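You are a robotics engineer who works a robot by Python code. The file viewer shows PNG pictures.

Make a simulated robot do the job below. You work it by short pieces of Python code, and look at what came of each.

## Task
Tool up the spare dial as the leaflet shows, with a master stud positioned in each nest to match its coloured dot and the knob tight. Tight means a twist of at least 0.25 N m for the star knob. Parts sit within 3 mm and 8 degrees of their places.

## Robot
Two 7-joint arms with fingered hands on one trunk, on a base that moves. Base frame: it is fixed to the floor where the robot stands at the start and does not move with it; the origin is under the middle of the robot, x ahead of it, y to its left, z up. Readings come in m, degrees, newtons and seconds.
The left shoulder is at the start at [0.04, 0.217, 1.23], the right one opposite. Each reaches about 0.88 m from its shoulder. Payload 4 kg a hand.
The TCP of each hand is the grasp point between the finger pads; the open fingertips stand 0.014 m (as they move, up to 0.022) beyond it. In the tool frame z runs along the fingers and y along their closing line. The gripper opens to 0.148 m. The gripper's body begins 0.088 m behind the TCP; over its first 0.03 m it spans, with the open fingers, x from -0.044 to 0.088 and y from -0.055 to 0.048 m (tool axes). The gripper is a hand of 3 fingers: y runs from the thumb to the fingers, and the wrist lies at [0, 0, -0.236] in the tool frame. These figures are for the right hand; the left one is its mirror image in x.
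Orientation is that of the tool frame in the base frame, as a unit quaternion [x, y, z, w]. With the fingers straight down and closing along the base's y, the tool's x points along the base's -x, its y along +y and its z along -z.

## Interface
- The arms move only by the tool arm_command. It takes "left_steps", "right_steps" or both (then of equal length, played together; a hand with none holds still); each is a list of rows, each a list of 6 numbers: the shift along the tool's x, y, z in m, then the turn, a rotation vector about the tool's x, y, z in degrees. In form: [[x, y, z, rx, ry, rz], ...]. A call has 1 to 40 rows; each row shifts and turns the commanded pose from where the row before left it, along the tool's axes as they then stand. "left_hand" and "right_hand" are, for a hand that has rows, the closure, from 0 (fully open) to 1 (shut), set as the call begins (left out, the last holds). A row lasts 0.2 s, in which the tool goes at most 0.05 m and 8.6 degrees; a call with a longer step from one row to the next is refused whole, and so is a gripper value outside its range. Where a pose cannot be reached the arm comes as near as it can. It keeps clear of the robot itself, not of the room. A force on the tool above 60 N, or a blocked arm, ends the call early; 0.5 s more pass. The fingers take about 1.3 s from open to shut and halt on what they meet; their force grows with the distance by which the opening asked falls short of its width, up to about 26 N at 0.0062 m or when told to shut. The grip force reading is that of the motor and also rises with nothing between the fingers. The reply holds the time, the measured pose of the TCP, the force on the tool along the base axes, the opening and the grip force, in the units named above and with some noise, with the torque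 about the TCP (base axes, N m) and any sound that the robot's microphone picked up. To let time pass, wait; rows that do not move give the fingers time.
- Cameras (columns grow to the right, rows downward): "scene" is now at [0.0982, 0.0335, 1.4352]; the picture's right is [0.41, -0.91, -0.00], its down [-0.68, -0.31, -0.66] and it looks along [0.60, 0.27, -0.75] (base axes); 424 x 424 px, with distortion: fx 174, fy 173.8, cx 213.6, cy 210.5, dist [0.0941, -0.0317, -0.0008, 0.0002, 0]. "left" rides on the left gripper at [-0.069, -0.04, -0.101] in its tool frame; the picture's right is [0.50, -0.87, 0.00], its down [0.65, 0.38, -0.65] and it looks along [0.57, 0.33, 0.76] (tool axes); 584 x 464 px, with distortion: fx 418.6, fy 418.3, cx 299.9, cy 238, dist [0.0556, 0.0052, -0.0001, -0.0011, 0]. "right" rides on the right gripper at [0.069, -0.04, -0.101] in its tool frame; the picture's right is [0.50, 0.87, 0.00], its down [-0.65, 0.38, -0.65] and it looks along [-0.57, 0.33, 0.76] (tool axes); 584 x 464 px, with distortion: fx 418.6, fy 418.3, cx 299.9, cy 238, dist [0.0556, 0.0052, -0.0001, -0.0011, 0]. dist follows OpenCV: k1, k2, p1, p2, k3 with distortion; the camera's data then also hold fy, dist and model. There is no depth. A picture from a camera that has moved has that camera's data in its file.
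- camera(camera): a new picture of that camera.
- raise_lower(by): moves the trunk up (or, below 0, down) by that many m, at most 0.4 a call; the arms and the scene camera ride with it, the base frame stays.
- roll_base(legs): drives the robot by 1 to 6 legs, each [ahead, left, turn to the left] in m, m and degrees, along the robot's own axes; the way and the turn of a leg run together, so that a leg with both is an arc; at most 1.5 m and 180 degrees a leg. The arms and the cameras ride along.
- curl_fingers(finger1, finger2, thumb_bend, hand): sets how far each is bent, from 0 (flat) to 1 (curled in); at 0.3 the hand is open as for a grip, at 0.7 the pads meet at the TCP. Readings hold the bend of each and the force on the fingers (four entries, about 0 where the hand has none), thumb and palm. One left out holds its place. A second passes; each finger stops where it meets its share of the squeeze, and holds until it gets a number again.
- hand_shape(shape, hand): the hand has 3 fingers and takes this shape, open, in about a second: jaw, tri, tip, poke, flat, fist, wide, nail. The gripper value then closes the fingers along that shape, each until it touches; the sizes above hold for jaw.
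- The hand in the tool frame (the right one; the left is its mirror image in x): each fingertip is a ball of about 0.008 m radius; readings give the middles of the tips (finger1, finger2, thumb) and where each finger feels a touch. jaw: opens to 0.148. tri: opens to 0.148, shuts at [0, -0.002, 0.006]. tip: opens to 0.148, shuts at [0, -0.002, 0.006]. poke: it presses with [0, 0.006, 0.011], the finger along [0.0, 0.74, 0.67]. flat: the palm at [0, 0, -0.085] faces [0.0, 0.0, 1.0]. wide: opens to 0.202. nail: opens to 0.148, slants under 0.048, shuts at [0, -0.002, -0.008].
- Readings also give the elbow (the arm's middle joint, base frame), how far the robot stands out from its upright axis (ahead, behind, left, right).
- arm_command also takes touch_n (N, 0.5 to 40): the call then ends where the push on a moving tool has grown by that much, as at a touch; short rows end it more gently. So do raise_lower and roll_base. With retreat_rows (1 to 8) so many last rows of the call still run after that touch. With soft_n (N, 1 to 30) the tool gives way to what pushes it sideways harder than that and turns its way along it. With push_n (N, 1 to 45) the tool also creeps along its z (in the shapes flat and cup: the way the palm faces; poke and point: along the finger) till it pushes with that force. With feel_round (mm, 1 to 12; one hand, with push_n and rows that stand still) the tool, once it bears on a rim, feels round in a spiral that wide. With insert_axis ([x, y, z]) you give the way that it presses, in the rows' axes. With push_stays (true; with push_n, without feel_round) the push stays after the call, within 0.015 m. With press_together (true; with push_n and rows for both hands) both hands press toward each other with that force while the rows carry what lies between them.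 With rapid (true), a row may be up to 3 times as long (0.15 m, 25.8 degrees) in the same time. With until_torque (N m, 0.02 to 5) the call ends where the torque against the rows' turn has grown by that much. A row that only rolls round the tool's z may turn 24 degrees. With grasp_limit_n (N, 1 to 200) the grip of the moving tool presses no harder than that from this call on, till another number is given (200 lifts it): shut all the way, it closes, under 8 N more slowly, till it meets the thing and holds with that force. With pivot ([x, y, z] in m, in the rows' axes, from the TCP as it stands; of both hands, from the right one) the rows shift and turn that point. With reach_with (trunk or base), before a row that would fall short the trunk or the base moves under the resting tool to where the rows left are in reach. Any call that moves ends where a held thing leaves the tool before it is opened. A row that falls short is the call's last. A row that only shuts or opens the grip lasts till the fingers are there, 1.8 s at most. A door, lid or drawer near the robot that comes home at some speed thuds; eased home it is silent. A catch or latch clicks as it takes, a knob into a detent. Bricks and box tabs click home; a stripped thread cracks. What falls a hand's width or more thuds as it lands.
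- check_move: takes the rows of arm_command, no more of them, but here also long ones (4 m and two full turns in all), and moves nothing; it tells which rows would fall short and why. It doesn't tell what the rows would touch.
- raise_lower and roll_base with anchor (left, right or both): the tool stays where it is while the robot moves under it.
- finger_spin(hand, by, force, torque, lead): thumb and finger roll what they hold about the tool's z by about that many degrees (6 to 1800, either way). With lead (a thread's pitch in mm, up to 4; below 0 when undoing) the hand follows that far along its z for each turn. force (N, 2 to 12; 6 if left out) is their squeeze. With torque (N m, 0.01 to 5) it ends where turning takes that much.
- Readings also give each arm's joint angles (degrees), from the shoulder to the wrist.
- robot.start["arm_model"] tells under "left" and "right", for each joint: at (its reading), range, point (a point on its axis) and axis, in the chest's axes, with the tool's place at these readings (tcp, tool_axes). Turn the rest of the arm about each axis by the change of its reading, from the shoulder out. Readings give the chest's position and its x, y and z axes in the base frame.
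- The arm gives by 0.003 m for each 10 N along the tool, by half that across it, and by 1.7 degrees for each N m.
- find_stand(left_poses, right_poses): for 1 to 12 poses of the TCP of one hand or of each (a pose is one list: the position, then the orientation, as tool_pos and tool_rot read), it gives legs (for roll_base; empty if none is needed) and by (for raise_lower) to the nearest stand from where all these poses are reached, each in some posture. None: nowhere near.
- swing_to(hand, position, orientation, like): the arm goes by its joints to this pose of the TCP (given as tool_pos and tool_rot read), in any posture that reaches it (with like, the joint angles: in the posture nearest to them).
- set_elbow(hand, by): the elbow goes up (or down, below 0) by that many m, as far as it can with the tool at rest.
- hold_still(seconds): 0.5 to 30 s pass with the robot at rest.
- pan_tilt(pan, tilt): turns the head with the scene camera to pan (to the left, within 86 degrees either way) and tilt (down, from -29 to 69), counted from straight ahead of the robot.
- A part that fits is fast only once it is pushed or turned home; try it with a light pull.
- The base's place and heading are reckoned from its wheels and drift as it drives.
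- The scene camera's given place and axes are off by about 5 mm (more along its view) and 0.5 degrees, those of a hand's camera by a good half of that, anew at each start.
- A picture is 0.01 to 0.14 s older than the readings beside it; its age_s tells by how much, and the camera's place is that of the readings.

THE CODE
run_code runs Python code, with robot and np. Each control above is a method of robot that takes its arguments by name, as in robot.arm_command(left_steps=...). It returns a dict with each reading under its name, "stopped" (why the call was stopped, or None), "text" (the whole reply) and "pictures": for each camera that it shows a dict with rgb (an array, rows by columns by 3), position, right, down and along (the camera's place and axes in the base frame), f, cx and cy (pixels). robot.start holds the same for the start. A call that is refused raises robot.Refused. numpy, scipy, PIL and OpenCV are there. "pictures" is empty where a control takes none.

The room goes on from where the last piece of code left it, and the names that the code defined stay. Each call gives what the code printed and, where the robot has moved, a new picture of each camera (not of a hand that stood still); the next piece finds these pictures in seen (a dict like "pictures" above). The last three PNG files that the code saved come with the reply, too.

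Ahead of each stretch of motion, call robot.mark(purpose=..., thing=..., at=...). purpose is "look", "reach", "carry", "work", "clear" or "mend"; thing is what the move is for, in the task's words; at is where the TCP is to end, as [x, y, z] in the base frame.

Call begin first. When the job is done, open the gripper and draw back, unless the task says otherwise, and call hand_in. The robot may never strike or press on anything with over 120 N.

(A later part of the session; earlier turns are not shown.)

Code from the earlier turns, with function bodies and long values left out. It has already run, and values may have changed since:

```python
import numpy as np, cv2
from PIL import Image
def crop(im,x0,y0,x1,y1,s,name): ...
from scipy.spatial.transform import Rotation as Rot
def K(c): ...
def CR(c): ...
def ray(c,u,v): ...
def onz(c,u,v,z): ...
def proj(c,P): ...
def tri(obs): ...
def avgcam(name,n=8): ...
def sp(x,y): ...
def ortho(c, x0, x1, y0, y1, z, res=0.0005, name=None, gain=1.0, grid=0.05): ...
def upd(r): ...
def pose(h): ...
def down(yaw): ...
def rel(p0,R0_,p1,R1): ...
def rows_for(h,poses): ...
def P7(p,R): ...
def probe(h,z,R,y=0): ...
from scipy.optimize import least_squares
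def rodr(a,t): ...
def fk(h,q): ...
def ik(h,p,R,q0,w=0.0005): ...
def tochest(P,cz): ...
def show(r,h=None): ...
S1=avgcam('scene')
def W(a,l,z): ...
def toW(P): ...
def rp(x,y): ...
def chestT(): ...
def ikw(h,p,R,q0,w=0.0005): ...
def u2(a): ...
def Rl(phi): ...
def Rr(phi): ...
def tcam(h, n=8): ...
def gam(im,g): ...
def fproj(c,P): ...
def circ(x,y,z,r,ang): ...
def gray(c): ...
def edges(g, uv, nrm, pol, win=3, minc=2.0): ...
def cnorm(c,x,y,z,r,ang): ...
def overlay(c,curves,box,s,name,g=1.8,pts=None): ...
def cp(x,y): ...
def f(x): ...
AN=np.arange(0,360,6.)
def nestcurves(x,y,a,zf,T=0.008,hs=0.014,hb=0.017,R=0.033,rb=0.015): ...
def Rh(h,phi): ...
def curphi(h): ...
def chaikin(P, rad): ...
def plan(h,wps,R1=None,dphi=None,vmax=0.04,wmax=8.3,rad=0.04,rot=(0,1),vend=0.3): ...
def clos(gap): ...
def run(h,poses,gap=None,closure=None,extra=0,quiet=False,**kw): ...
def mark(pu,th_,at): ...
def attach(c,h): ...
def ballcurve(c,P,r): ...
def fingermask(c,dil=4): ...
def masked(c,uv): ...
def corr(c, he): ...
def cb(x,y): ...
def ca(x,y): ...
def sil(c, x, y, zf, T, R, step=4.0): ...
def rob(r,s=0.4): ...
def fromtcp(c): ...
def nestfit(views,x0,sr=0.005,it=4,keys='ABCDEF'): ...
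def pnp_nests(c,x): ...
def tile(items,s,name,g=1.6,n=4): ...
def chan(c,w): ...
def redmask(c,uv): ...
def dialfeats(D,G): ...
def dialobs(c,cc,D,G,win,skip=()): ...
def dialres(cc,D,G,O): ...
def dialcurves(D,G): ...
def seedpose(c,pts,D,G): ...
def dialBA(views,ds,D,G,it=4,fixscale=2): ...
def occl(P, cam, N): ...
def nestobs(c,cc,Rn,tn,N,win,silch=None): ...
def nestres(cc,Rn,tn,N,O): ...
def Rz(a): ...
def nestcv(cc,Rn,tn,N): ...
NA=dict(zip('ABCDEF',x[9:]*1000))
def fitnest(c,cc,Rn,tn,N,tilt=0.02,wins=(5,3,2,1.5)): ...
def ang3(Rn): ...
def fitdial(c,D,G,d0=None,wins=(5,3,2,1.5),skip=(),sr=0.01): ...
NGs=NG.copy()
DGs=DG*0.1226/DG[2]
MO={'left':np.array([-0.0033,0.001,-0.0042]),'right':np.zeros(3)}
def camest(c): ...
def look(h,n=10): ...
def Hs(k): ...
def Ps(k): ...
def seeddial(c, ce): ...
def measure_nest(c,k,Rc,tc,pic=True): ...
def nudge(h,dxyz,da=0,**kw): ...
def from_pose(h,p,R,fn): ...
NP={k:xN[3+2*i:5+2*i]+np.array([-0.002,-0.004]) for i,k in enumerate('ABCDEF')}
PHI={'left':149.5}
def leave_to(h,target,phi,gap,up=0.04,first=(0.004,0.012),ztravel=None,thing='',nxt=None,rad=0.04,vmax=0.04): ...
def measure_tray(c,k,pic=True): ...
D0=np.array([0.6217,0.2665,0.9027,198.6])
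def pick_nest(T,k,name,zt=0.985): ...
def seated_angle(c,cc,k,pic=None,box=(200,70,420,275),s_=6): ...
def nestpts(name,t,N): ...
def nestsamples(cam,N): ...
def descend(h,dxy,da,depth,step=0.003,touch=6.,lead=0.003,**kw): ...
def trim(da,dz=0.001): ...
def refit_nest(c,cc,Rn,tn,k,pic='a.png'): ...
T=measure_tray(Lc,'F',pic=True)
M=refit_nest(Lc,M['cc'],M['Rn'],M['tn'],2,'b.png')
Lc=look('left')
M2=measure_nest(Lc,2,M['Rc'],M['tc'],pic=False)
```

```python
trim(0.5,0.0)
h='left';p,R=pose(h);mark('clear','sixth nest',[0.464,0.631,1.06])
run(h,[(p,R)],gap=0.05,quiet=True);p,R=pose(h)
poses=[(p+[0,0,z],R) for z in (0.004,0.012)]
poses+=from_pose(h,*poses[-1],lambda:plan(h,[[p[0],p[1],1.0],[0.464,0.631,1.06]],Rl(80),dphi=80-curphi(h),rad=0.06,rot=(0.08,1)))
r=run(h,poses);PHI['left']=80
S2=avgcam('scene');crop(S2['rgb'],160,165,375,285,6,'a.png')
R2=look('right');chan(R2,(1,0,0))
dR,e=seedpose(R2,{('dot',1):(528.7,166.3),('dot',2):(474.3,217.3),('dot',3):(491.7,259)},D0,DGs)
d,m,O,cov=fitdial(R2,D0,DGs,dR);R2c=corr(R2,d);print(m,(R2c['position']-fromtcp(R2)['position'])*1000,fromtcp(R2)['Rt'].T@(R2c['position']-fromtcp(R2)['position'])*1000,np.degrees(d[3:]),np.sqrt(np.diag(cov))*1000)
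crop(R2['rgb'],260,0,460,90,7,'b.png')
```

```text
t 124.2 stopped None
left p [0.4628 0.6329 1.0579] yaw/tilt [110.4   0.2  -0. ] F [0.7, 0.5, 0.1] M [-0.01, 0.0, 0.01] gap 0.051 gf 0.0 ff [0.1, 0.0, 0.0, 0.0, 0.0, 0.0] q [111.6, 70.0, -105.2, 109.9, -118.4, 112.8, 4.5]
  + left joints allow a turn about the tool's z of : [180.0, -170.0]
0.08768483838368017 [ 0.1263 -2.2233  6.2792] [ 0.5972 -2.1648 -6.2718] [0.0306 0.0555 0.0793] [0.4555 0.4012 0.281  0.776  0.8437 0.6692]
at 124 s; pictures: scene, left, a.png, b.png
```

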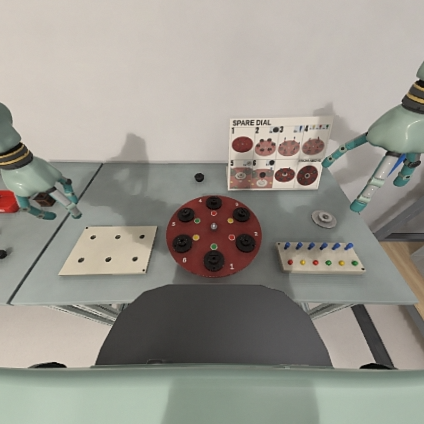

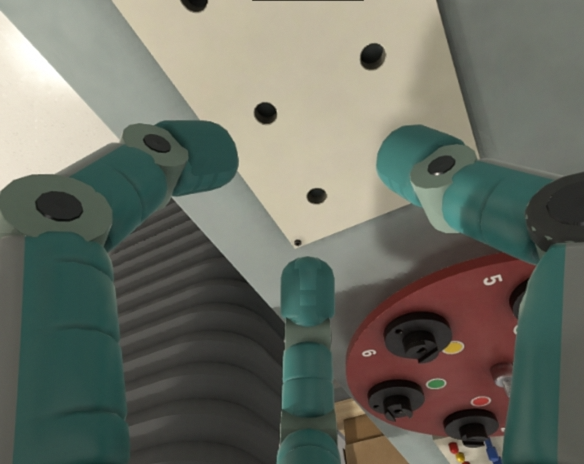

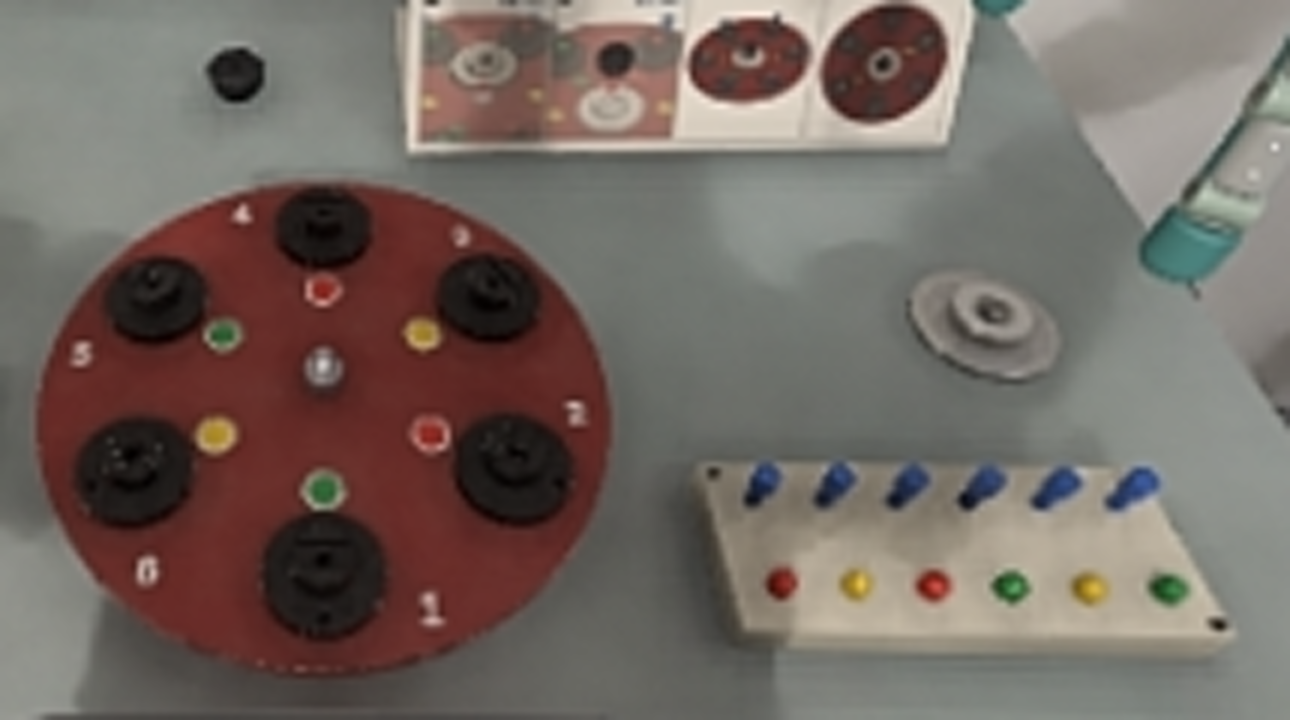

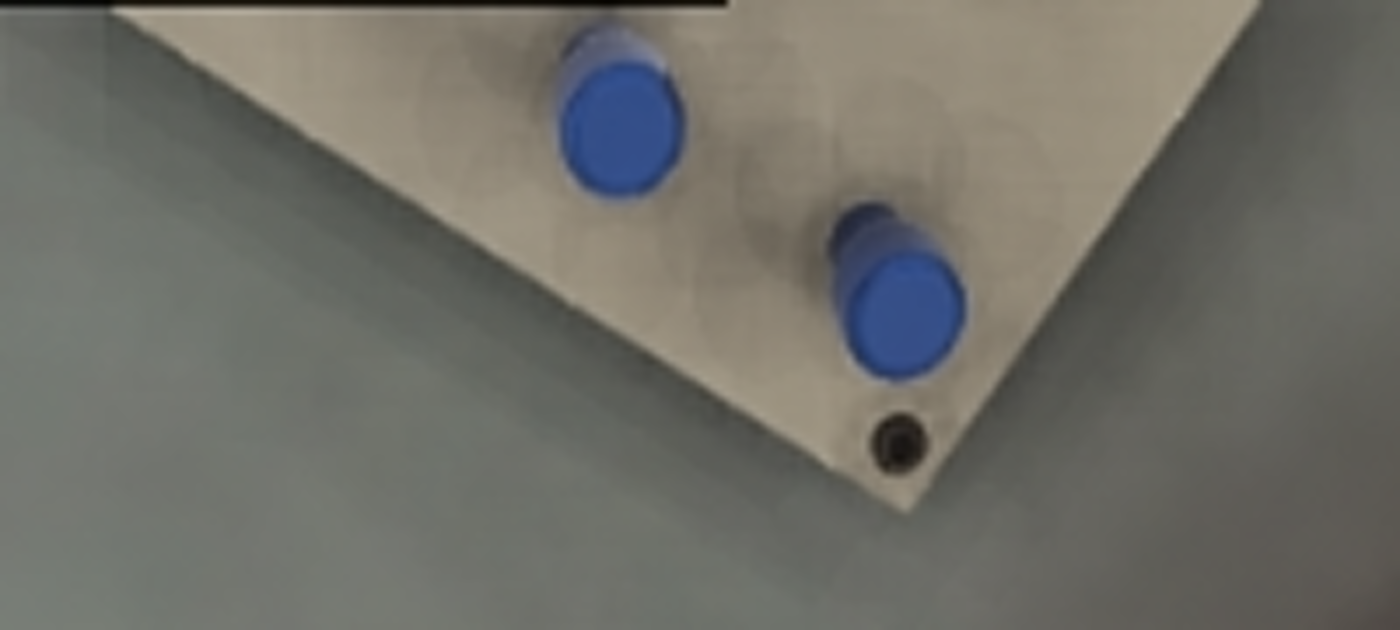

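```python
def s2(x,y): return (160+(x+.5)/6-.5,165+(y+.5)/6-.5)
dS,e=seedpose(S2,{('dot',0):s2(323,490),('dot',1):s2(430,434),('dot',2):s2(422,334),('dot',3):s2(322,290),('dot',4):s2(223,334),('dot',5):s2(216,435)},D0,DGs)
dS,m,O,cov=fitdial(S1,D0,DGs,dS,wins=(2,1.5,1.5),sr=0.01);S2c=corr(S2,dS);print(m,dS*1000,S2['position']-S1['position'])
def rb(x,y): return (260+(x+.5)/7-.5,(y+.5)/7-.5)
print('pin1 top',*tri([(S2c,*s2(767,476)),(R2c,*rb(904,316))]))
print('pin2 top',*tri([(S2c,*s2(840,476)),(R2c,*rb(622,130))]))
print('screw',*tri([(S2c,*s2(714,473)),(R2c,*rb(899,443))]))
print('corner',*tri([(S2c,*s2(696,462)),(R2c,*rb(906,513))]))
print('washer hole',*tri([(S2c,*s2(992,311)),(R2c,116,64)]))
print('knob top',*tri([(S2c,*s2(236,69)),(R2c,394.3,362)]))
for zz in (0.90,):
    for x in (767,840,914,988,1064,1141): print(onz(S2c,*s2(x,476+(x-767)/374*6),zz))
for x,y in ((781,583),(856,584),(933,585),(1011,586),(1089,588),(1168,590)): print(onz(S2c,*s2(x,y),0.875))
```

```text
0.08305075609569508 [ 1.8186  0.4183  3.7691 -3.7159 -4.6224 -3.248 ] [0.001  0.0002 0.0012]
pin1 top [0.6456 0.0104 0.8958] [5.880812379225827e-05, 5.880812379221982e-05]
pin2 top [ 0.6584 -0.0274  0.8959] [0.00011035531666780061, 0.00011035531666772378]
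screw [0.6558 0.0324 0.8686] [5.739246820446944e-05, 5.7392468204401026e-05]
corner [0.6608 0.0421 0.8662] [0.0007573192035979908, 0.0007573192035979395]
washer hole [ 0.8469 -0.1311  0.8585] [7.169841517138852e-05, 7.169841517138877e-05]
knob top [0.9203 0.4425 0.8675] [0.0013761119325436623, 0.0013761119325435803]
[0.6427 0.0115 0.9   ]
[ 0.6549 -0.026   0.9   ]
[ 0.6672 -0.0636  0.9   ]
[ 0.6793 -0.1006  0.9   ]
[ 0.6917 -0.1383  0.9   ]
[ 0.704 -0.176  0.9  ]
[ 0.5944 -0.0055  0.875 ]
[ 0.607 -0.043  0.875]
[ 0.6199 -0.0811  0.875 ]
[ 0.6328 -0.1192  0.875 ]
[ 0.6451 -0.1569  0.875 ]
[ 0.6573 -0.1946  0.875 ]
at 124 s; pictures: none, as the robot has not moved
```

```python
MO['right']=np.array([0.0006,-0.0015,-0.004])
PIN=[np.array([0.6456,0.0104])+i*np.array([0.01245,-0.0380]) for i in range(6)]
h='right';tgt=np.r_[PIN[0],0.922];mark('reach','first blue pin',np.r_[PIN[0],0.895])
PHI[h]=258.6
r=run(h,plan(h,[np.r_[PIN[0],0.99],tgt],Rr(258.6),dphi=258.6-curphi(h)%360,rad=0.06,rot=(0,0.8)),gap=0.028,extra=3)
print(r['right_fingertips'])
Rc_=look('right');crop(gam(Rc_['rgbf'],1.3),130,20,470,340,3.6,'a.png')
```

```text
t 127.6 stopped None
right p [0.6434 0.0102 0.9232] yaw/tilt [48.6  0.  -0. ] F [-0.7, -0.2, 0.2] M [-0.01, 0.03, -0.01] gap 0.028 gf 0.0 ff [0.1, 0.1, 0.1, 0.0, 0.0, 0.0] q [85.9, 54.7, -98.7, 123.6, -128.6, 97.5, 99.5]
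  + left_mean force : [-0.01, -0.1, 0.04]
  + right_mean force : [-0.03, 0.03, 0.11]
  + right joints allow a turn about the tool's z of : [100.0, -290.0]
[[0.0193, 0.0115, 0.0064], [-0.0188, 0.0113, 0.0054], [0.0001, -0.0224, 0.0069]]
at 128 s; pictures: scene, right, a.png
```

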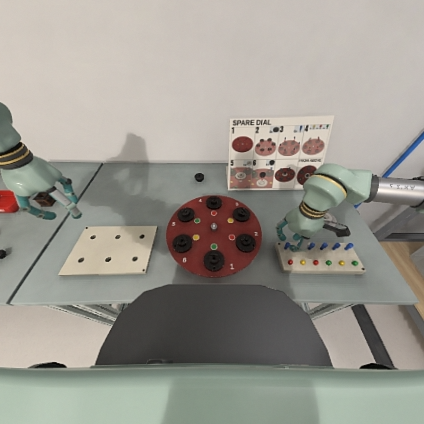

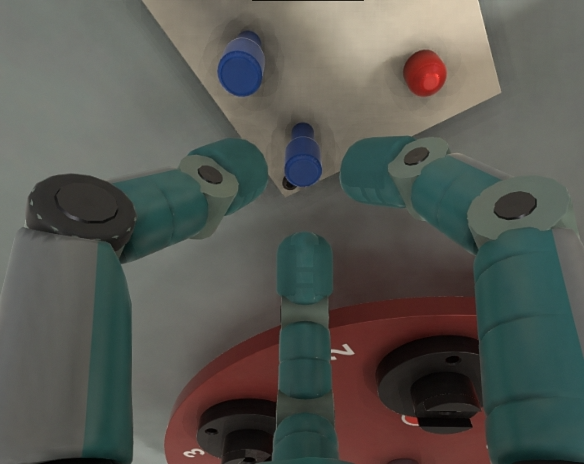

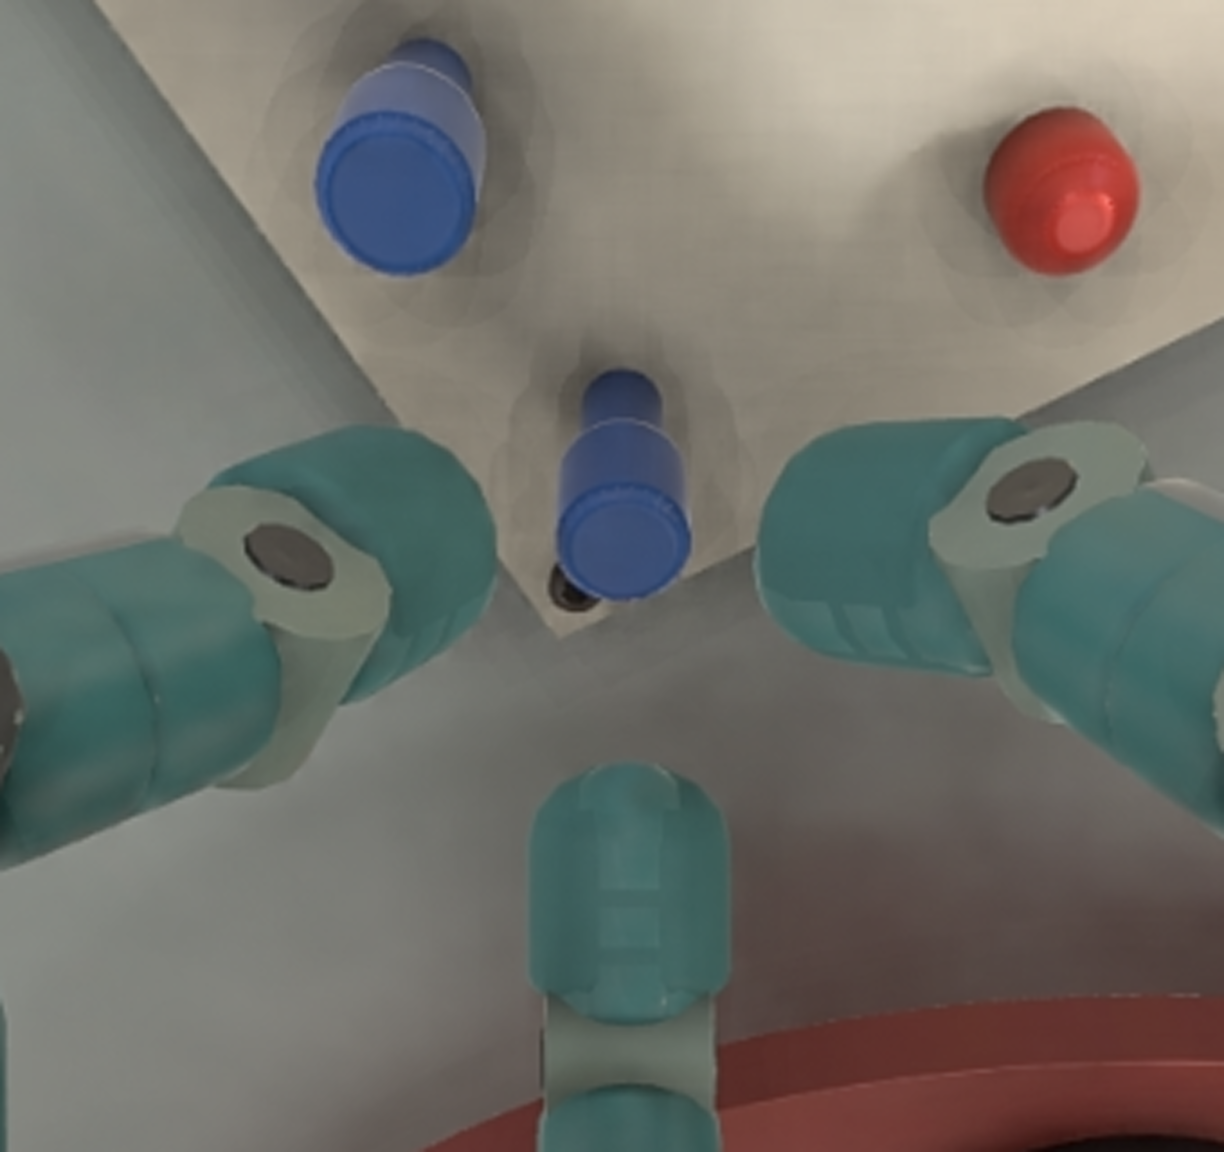

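```python
from scipy.spatial import ConvexHull
def revpts(prof,spec):
    # spec rows: segment index, fraction along it, angle
    pr=np.asarray(prof,float);i=spec[:,0].astype(int);w=spec[:,1];a=np.radians(spec[:,2])
    r=pr[i,0]*(1-w)+pr[i+1,0]*w;z=pr[i,1]*(1-w)+pr[i+1,1]*w
    return np.stack([r*np.cos(a),r*np.sin(a),z],1)
def revsil(cc,Rn,tn,prof,px=1.5):
    A=np.arange(0,360,4.);hulls=[];cand=[]
    for i in range(len(prof)-1):
        if abs(prof[i][1]-prof[i+1][1])<1e-6: hulls.append(None);continue
        sp=np.r_[np.c_[np.full(len(A),i),np.zeros(len(A)),A],np.c_[np.full(len(A),i),np.ones(len(A)),A]]
        uv=fproj(cc,revpts(prof,sp)@Rn.T+tn);H=ConvexHull(uv);hulls.append(H);v=H.vertices
        for a,b in zip(v,np.roll(v,-1)):
            d=uv[b]-uv[a];L=np.linalg.norm(d)
            if L<1e-6: continue
            n=np.array([d[1],-d[0]])/L;da=(sp[b,2]-sp[a,2]+180)%360-180
            m=max(1,int(L/px))
            for t in (np.arange(m)+0.5)/m: cand.append((i,sp[a,1]+(sp[b,1]-sp[a,1])*t,sp[a,2]+da*t,n[0],n[1],min(L/m,px)/px))
    cand=np.array(cand);uv=fproj(cc,revpts(prof,cand)@Rn.T+tn);keep=np.ones(len(cand),bool)
    for j,H in enumerate(hulls):
        if H is None: continue
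        dist=(uv@H.equations[:,:2].T+H.equations[:,2]).max(1)
        keep&=~((cand[:,0]!=j)&(dist<(-0.05 if True else 0)))
        keep&=~((cand[:,0]>j)&(dist<0.05))
    return cand[keep],uv[keep]
def colch(c,col):
    key='col'+col
    if key not in c:
        im=np.asarray(c['rgbf'],float);r,g,b=im[...,0],im[...,1],im[...,2]
        c[key]={'blue':b-0.5*(r+g),'red':r-0.5*(g+b),'green':g-0.5*(r+b),'yellow':0.5*(r+g)-b,'dark':-(r+g+b)/3,'light':(r+g+b)/3}[col]
    return c[key]
def revobs(c,cc,Rn,tn,prof,col,win,minc=3,usemask=True,sel=None):
    cand,uv=revsil(cc,Rn,tn,prof);n=cand[:,3:5]
    e,ok,b=edges(colch(c,col),uv,n,-1,win,minc)
    if usemask: ok&=~masked(c,e)&~masked(c,uv)
    if sel is not None: ok&=sel(cand,uv)
    return cand[ok],e[ok],n[ok],np.sqrt(cand[ok,5])
def revres(cc,Rn,tn,prof,O): return rob(((fproj(cc,revpts(prof,O[0])@Rn.T+tn)-O[1])*O[2]).sum(1),0.3)*O[3]
def revcv(cc,Rn,tn,prof): return [revpts(prof,revsil(cc,Rn,tn,prof)[0])[::2]@Rn.T+tn]
def fingermask(c,dil=3):
    if 'fm' not in c:
        im=np.asarray(c['rgb'],float);r,g,b=im[...,0],im[...,1],im[...,2]
        m=((g-r)>0.22*g)&((b-r)>0.15*g)&(g>25)&(b<1.2*g)
        m=cv2.morphologyEx(m.astype(np.uint8),cv2.MORPH_OPEN,np.ones((3,3),np.uint8))
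        c['fm']=cv2.dilate(m,np.ones((2*dil+1,2*dil+1),np.uint8))>0
    return c['fm']
def pinprof(p): # origin at the top of the head
    rh,lh,rn,ln=p[:4];pr=[(rh-0.0008,0),(rh,-0.0008),(rh,-lh),(rn,-lh),(rn,-ln)]
    if len(p)>4: rs,ls=p[4:6];pr+=[(rs,-ln),(rs,-ls+0.001),(rs-0.001,-ls)]
    return pr
def c36(x,y): return (130+(x+.5)/3.6-.5,20+(y+.5)/3.6-.5)
ce=camest(Rc_);I3=np.eye(3)
a=onz(ce,*c36(624,542),0.896);b=onz(ce,*c36(398,194),0.896);print(a,b,np.linalg.norm(a-b))
x=np.r_[a[:2],b[:2],0.896,0.0066,0.015,0.0046,0.03]
for w in (4,3,2,1.5):
    Os=[revobs(Rc_,ce,I3,np.r_[x[2*i:2*i+2],x[4]],pinprof(x[5:]),'blue',w) for i in range(2)]
    s=least_squares(lambda x:np.concatenate([revres(ce,I3,np.r_[x[2*i:2*i+2],x[4]],pinprof(x[5:]),Os[i]) for i in range(2)]+[[(np.linalg.norm(x[:2]-x[2:4])-0.0398)/1e-6]]),x,x_scale=0.001);x=s.x
print(x*1000,np.median(np.abs(s.fun)))
PG=x[5:].copy()
overlay(ce,sum([revcv(ce,I3,np.r_[x[2*i:2*i+2],x[4]],pinprof(PG)) for i in range(2)],[]),(200,20,350,200),6,'a.png',g=1.3,pts=np.concatenate([o[1] for o in Os]));
def intool(c,cc,P):
    f_=fromtcp(c);sx=-1 if c['h']=='left' else 1
    return f_['Rt'].T@CR(c)@CR(cc).T@(P-cc['position'])+np.array([0.069*sx,-0.04,-0.101])+MO[c['h']]
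print('in tool',intool(Rc_,ce,np.r_[x[:2],x[4]])*1000, (ce['position']-fromtcp(Rc_)['position'])*1000)
```

```text
[0.6444 0.0112 0.896 ] [ 0.6569 -0.0266  0.896 ] 0.039731533983720146
[644.6292  11.3773 657.2347 -26.3738 896.7622   6.8143  14.2076   4.6388  30.9726] 0.06549632063184409
in tool [-1.0104  0.3831 26.7373] [ 1.6208 -1.1477  4.3053]
at 128 s; pictures: a.png
```

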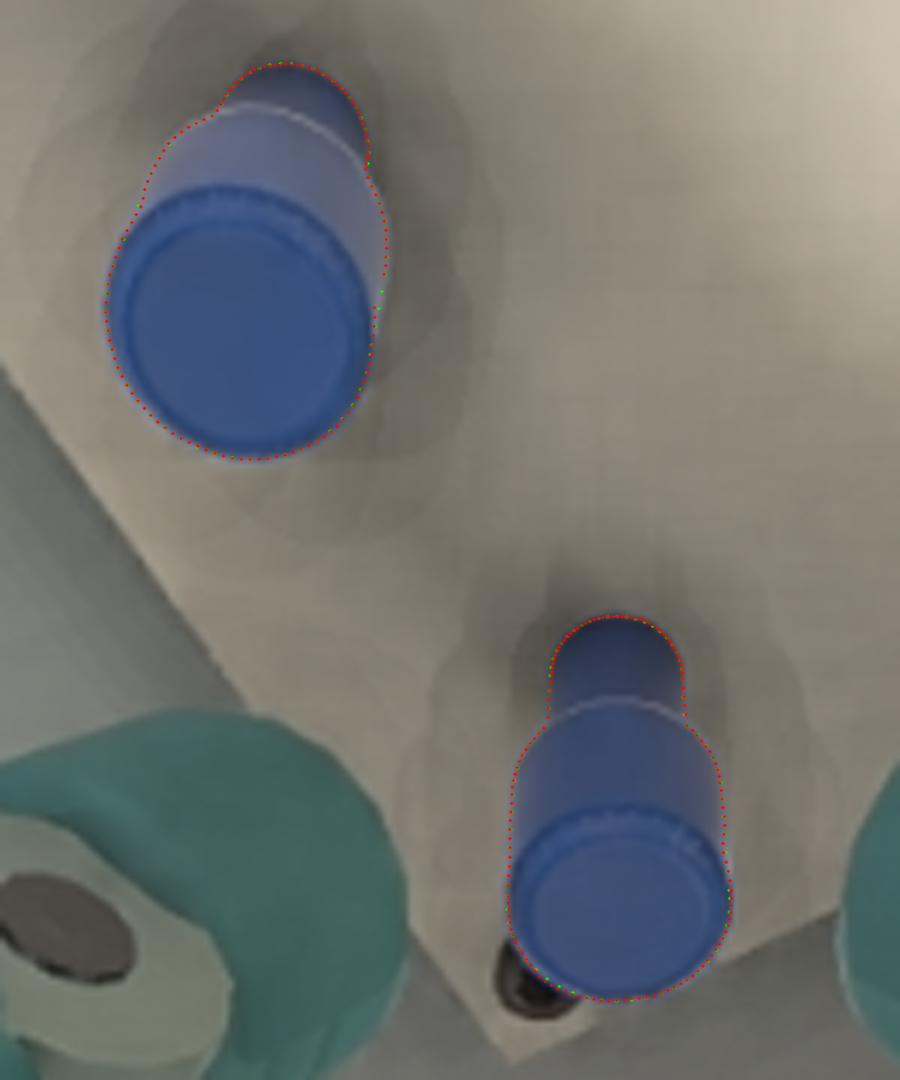

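```python
Rt=fromtcp(Rc_)['Rt'];need=Rt@(intool(Rc_,ce,np.r_[x[:2],x[4]])-[0,0,-0.0005]);print(need)
R3=Rc_;xP=x.copy()
r=run('right',nudge('right',need,vmax=0.012),quiet=True)
r=show(robot.arm_command(right_steps=[[0]*6]*2,right_hand=1.0,grasp_limit_n=12),'right');print(r['right_fingertips'])
R4=look('right');crop(gam(R4['rgbf'],1.3),200,90,410,300,5.5,'a.png')
```

```text
[ 0.0004  0.0009 -0.0272]
t 130.4 stopped None
right p [0.6457 0.0106 0.8963] yaw/tilt [48.7  0.1 -0.2] F [-0.3, 0.0, 0.7] M [0.01, 0.0, -0.05] gap 0.0115 gf 11.6 ff [10.8, 10.7, 0.0, 0.0, 10.3, 0.1] q [82.2, 53.9, -99.4, 121.8, -131.1, 94.7, 100.5]
  + left_mean force : [0.08, 0.11, -0.05]
  + right_mean force : [-0.19, 0.14, 0.22]
  + right_touch : [[0.006, 0.0044, 0.0058], [-0.0064, 0.004, 0.0052], [0.0013, -0.0068, 0.0047]]
  + right joints allow a turn about the tool's z of : [100.0, -290.0]
[[0.0117, 0.006, 0.0058], [-0.0107, 0.0065, 0.0045], [-0.0001, -0.0118, 0.0052]]
at 130 s; pictures: scene, right, a.png
```

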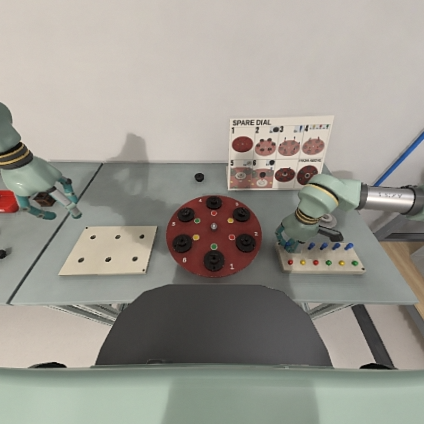

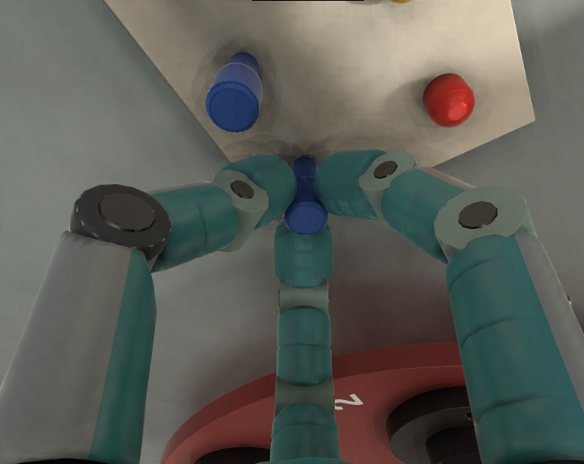

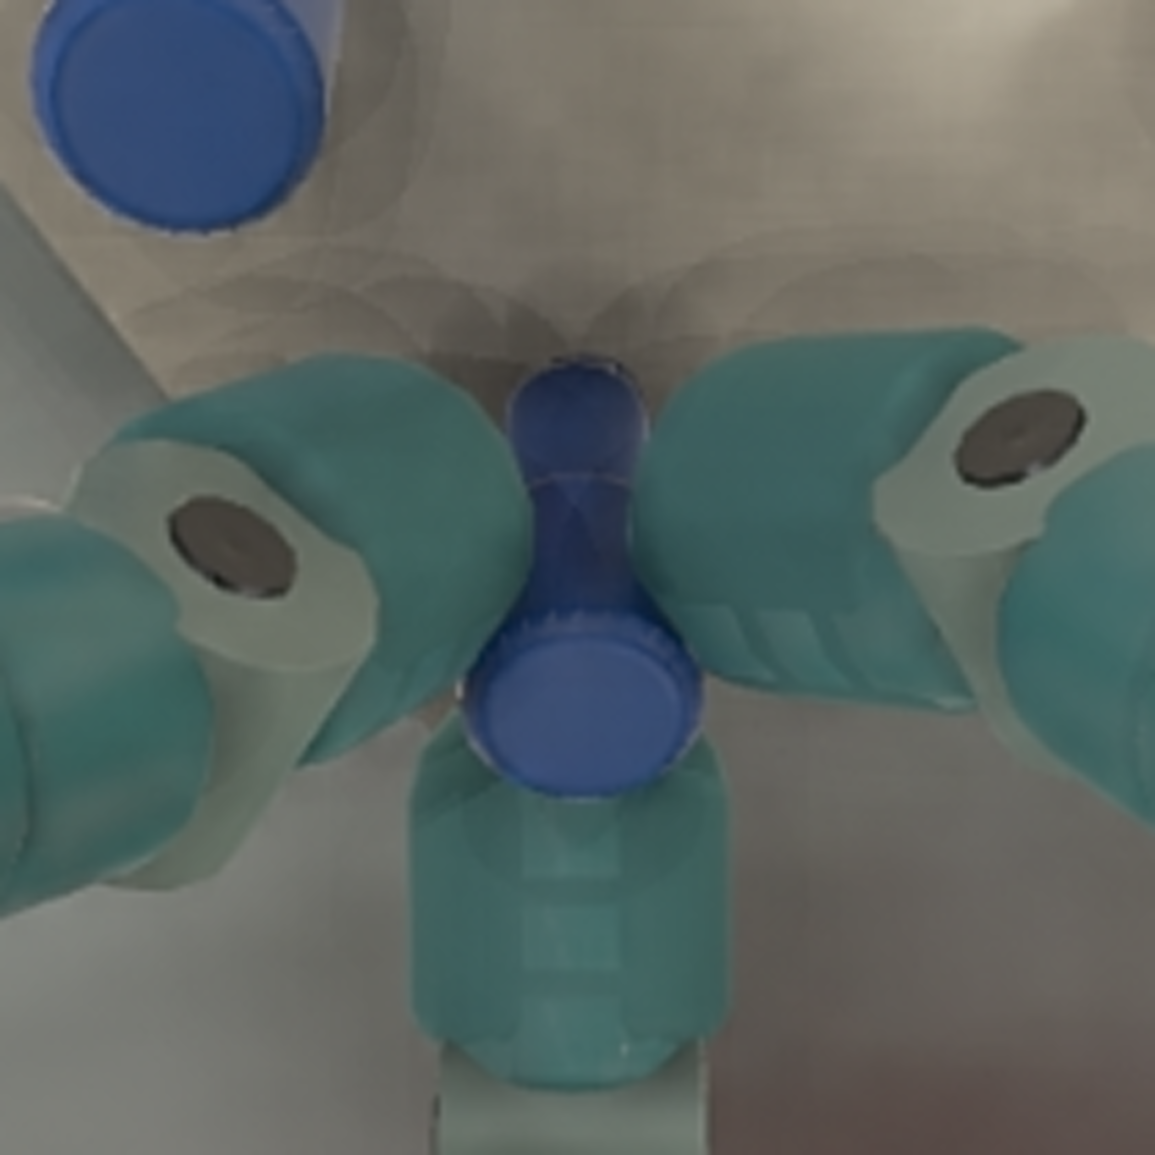

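```python
def carry(h,tgt,phi,thing,at,lift=(0.003,0.009,0.017,0.027),zt=1.01,rad=0.04):
    p,R=pose(h);mark('carry',thing,at);cur=PHI[h]+((curphi(h)-PHI[h]+180)%360-180)
    poses=[(p+[0,0,z],R) for z in lift]
    poses+=from_pose(h,*poses[-1],lambda:plan(h,[[p[0],p[1],zt],[tgt[0],tgt[1],zt],tgt],Rh(h,phi),dphi=phi-cur,rad=rad,rot=(0.1,0.9)))
    PHI[h]=phi;return run(h,poses,extra=2)
r=carry('right',np.r_[Ps(1),0.978],258.6,'first blue pin to nest 1',np.r_[Ps(1),0.942])
R5=look('right');crop(gam(R5['rgbf'],1.8),200,40,410,260,5.5,'a.png')
```

```text
t 134.2 stopped None
right p [0.4803 0.2204 0.9786] yaw/tilt [48.7  0.1 -0.2] F [0.0, 0.0, 0.1] M [0.0, -0.01, 0.03] gap 0.0112 gf 12.2 ff [10.4, 10.0, 0.0, 0.0, 9.8, 0.0] q [87.3, 12.0, -90.1, 128.5, -128.8, 111.2, 139.8]
  + left_mean force : [-0.17, -0.26, 0.18]
  + right_mean force : [0.45, 0.21, -0.69]
  + right_touch : [[0.0056, 0.0034, 0.0053], [-0.0067, 0.0042, 0.0044], [0.0002, -0.0067, 0.0055]]
  + right joints allow a turn about the tool's z of : [60.0, -330.0]
at 134 s; pictures: scene, right, a.png
```

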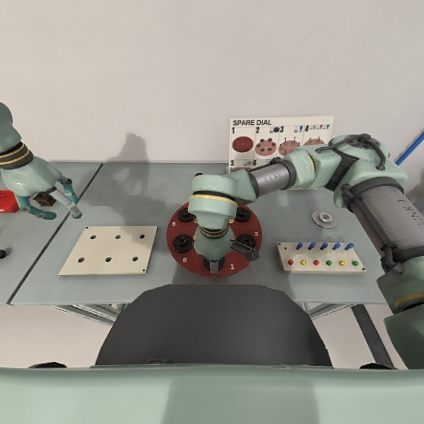

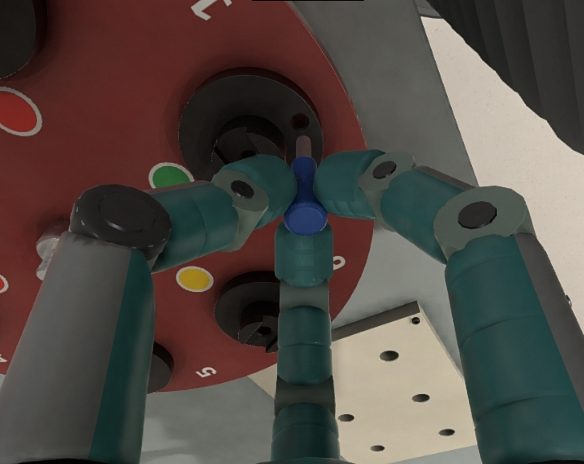

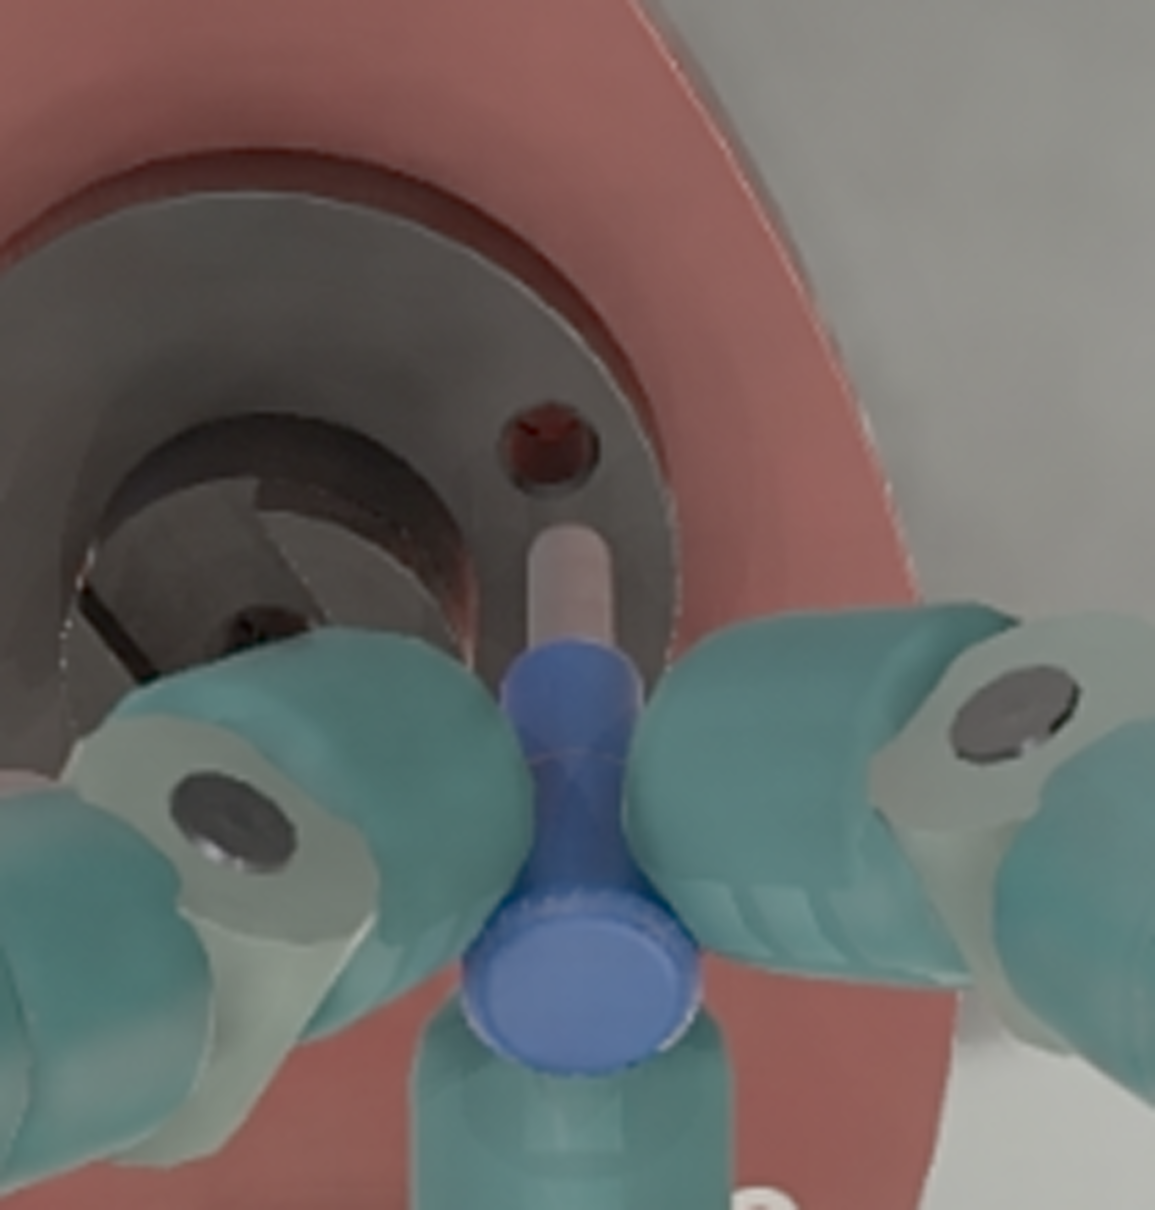

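```python
def pinobs(c,cc,Rn,tn,P,win,shank=True):
    prof=pinprof(P);cand,uv=revsil(cc,Rn,tn,prof,px=1.0);n=cand[:,3:5];seg=cand[:,0]
    v0=fproj(cc,tn)[0]
    top=(seg<=1)&(n[:,1]>0.45)
    neck=(seg==3)&~masked(c,uv)
    sh=(seg>=5)&shank
    e,ok,b=edges(colch(c,'blue'),uv,n,-1,win,2.5);ok&=(top|neck)
    if sh.any():
        if 'lg' not in c: c['lg']=40*np.log(gray(c)+6)
        e2,ok2,b2=edges(c['lg'],uv,n,0,min(win,3),2.0);e[sh]=e2[sh];ok|=sh&ok2
    return cand[ok],e[ok],n[ok],np.sqrt(cand[ok,5])*np.where(sh[ok],0.7,1)
def fitpin(c,cc,Rn,tn,P,free=(),shank=True,sp=0.001,stl=0.02,wins=(4,3,2,1.5)):
    P=np.array(P,float);d=np.zeros(5+len(free))
    def un(d):
        Q=P.copy();Q[list(free)]+=d[5:]
        R_=Rot.from_rotvec([d[3],d[4],0]).as_matrix()@Rn
        g=tn+Rn@np.array([0,0,-0.006])+d[:3];return R_,g+R_@np.array([0,0,0.006]),Q
    for w in wins:
        O=pinobs(c,cc,*un(d),w,shank)
        s=least_squares(lambda d:np.r_[revres(cc,*un(d)[:2],pinprof(un(d)[2]),O),0.3*d[:2]/sp,0.3*d[2]/(2*sp),0.3*d[3:5]/stl],d,x_scale=0.001);d=s.x
    return (*un(d),np.median(np.abs(s.fun)),O)
# picture in the rack, pin upright
ce4=camest(R4)
t2=np.r_[xP[2:4],xP[4]]
for w in (6,4,2,1.5):
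    O=revobs(R4,ce4,I3,t2,pinprof(PG),'blue',w);s=least_squares(lambda d:revres(ce4,I3,t2+d,pinprof(PG),O),np.zeros(3),x_scale=0.001);t2=t2+s.x
t1=t2+np.r_[xP[:2]-xP[2:4],0];print('pin1 via pin2',intool(R4,ce4,t1)*1000)
Rn,tn,_,m,O=fitpin(R4,ce4,I3,t1,PG,shank=False,stl=0.005);print('pin1 direct',intool(R4,ce4,tn)*1000,np.degrees(Rn[:2,2]),m)
Rc4,tc4=CR(ce4).T@Rn,CR(ce4).T@(tn-ce4['position'])
def dialcam(c):
    gray(c);chan(c,(1,0,0));chan(c,(0,0.5,0.5));fingermask(c)
    ce=camest(c);score,d,m,O,cov=seeddial(c,ce);cc=corr(ce,d)
    print('dial fit n',score,'med %.2f'%m,'cam shift mm',((cc['position']-ce['position'])*1000).round(1),'rot',np.degrees(CR(ce)@d[3:]).round(2),'sd',(np.sqrt(np.diag(cov)[:3])*1000).round(2))
    return cc
cc=dialcam(R5)
Rn,tn,PF,m,O=fitpin(R5,cc,CR(cc)@Rc4,cc['position']+CR(cc)@tc4,np.r_[PG,0.003,0.05],free=(4,5));print(PF*1000,m,np.degrees(Rn[:2,2]),intool(R5,cc,tn)*1000)
tip=tn+Rn@np.array([0,0,-PF[5]]);print('tip',tip,'hole',Ps(1),D0[2]+NGs[1])
a1=seated_angle(R5,cc,1)
overlay(cc,revcv(cc,Rn,tn,pinprof(PF))+nestcv(cc,Rz(D0[3]+a1),np.r_[Hs(1),D0[2]+NGs[1]],NGs),(170,55,370,245),6,'a.png',g=2,pts=O[1]);
```

```text
pin1 via pin2 [ 0.6646  0.7008 -0.4926]
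pin1 direct [ 0.4865  0.3541 -2.891 ] [-0.0266  0.2107] 0.18489095868845346
dial fit n 109 med 0.10 cam shift mm [-0.2 -2.1  1.9] rot [0.01 0.11 0.09] sd [0.11 0.1  0.07]
[ 6.8143 14.2076  4.6388 30.9726  3.0004 50.4805] 0.04839730237691473 [-0.0231  1.1414] [-0.3203  0.6133 -2.2161]
tip [0.4798 0.2183 0.9325] hole [0.4814 0.2193] 0.9118388354632434
station 1 angle off -0.14 shift mm [0.12 0.3 ] {'s+': -0.06, 's-': 1.25, 'f-': 1.28, 'pin': -0.2} med 0.20
at 134 s; pictures: a.png
```

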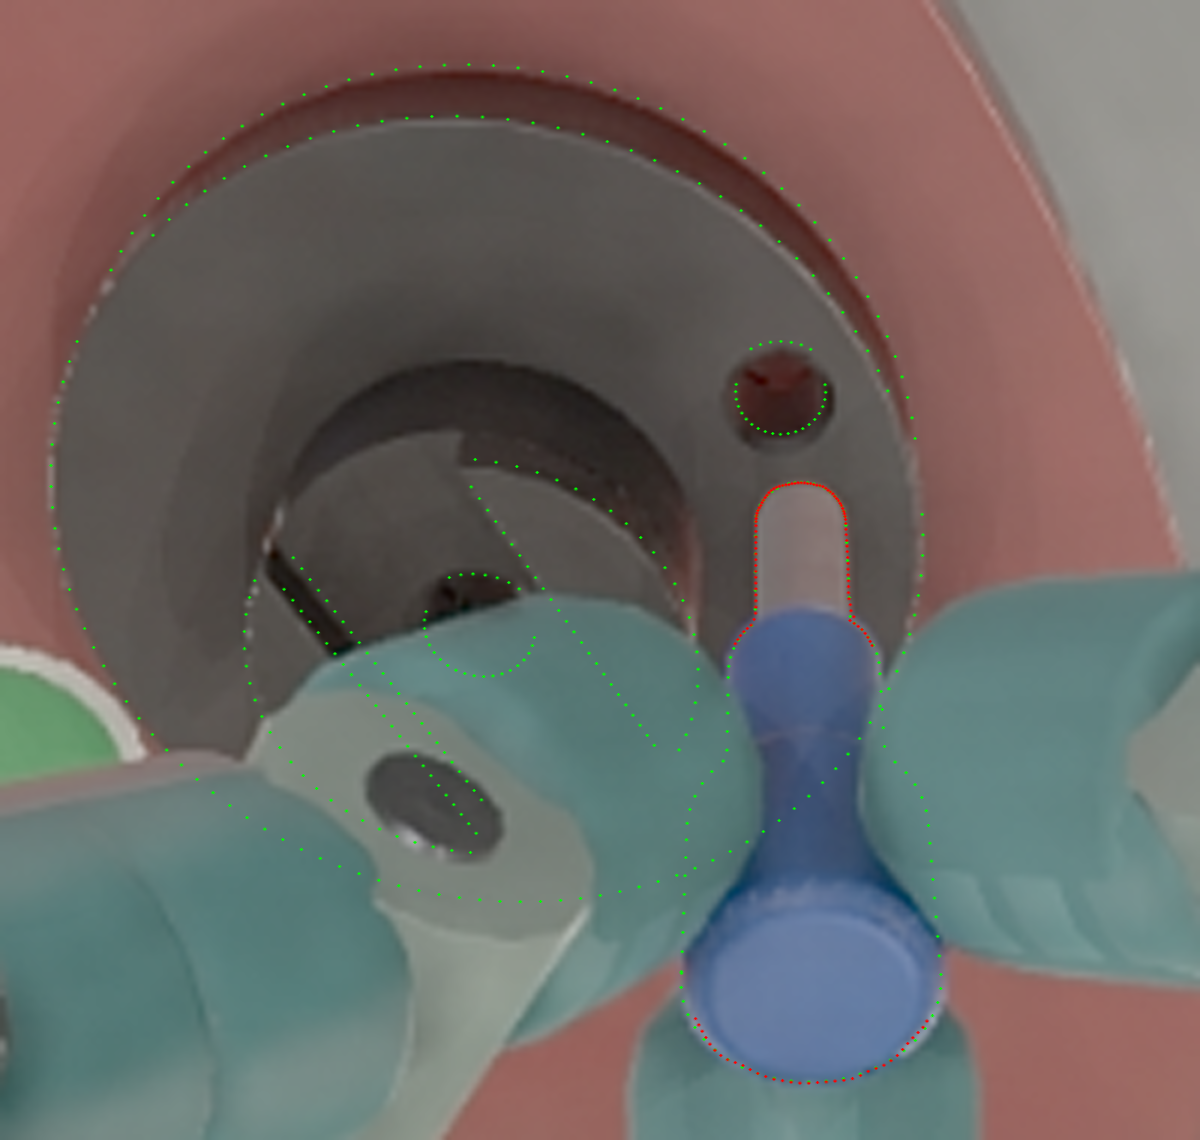

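```python
def extra_cv(Rn,tn,P): return [circ(0,0,-P[1],P[0],AN)@Rn.T+tn,circ(0,0,0,P[0]-0.0012,AN)@Rn.T+tn]
Rc4b,tc4b=CR(ce4).T,CR(ce4).T@(t1-ce4['position'])
A=overlay(ce4,revcv(ce4,I3,t1,pinprof(PG))+extra_cv(I3,t1,PG),(275,125,335,245),9,None,g=1.8)
Rb,tb=CR(cc)@Rc4b,cc['position']+CR(cc)@tc4b
Bm=overlay(cc,revcv(cc,Rb,tb,pinprof(PF))+extra_cv(Rb,tb,PG),(275,125,335,245),9,None,g=1.8)
ce3=camest(R3);t3=np.r_[xP[:2],xP[4]]
Cm=overlay(ce3,revcv(ce3,I3,t3,pinprof(PG))+extra_cv(I3,t3,PG),(275,95,335,215),9,None,g=1.8)
Image.fromarray(np.hstack([Cm,A,Bm])).save('a.png')
```

```text
at 134 s; pictures: a.png
```

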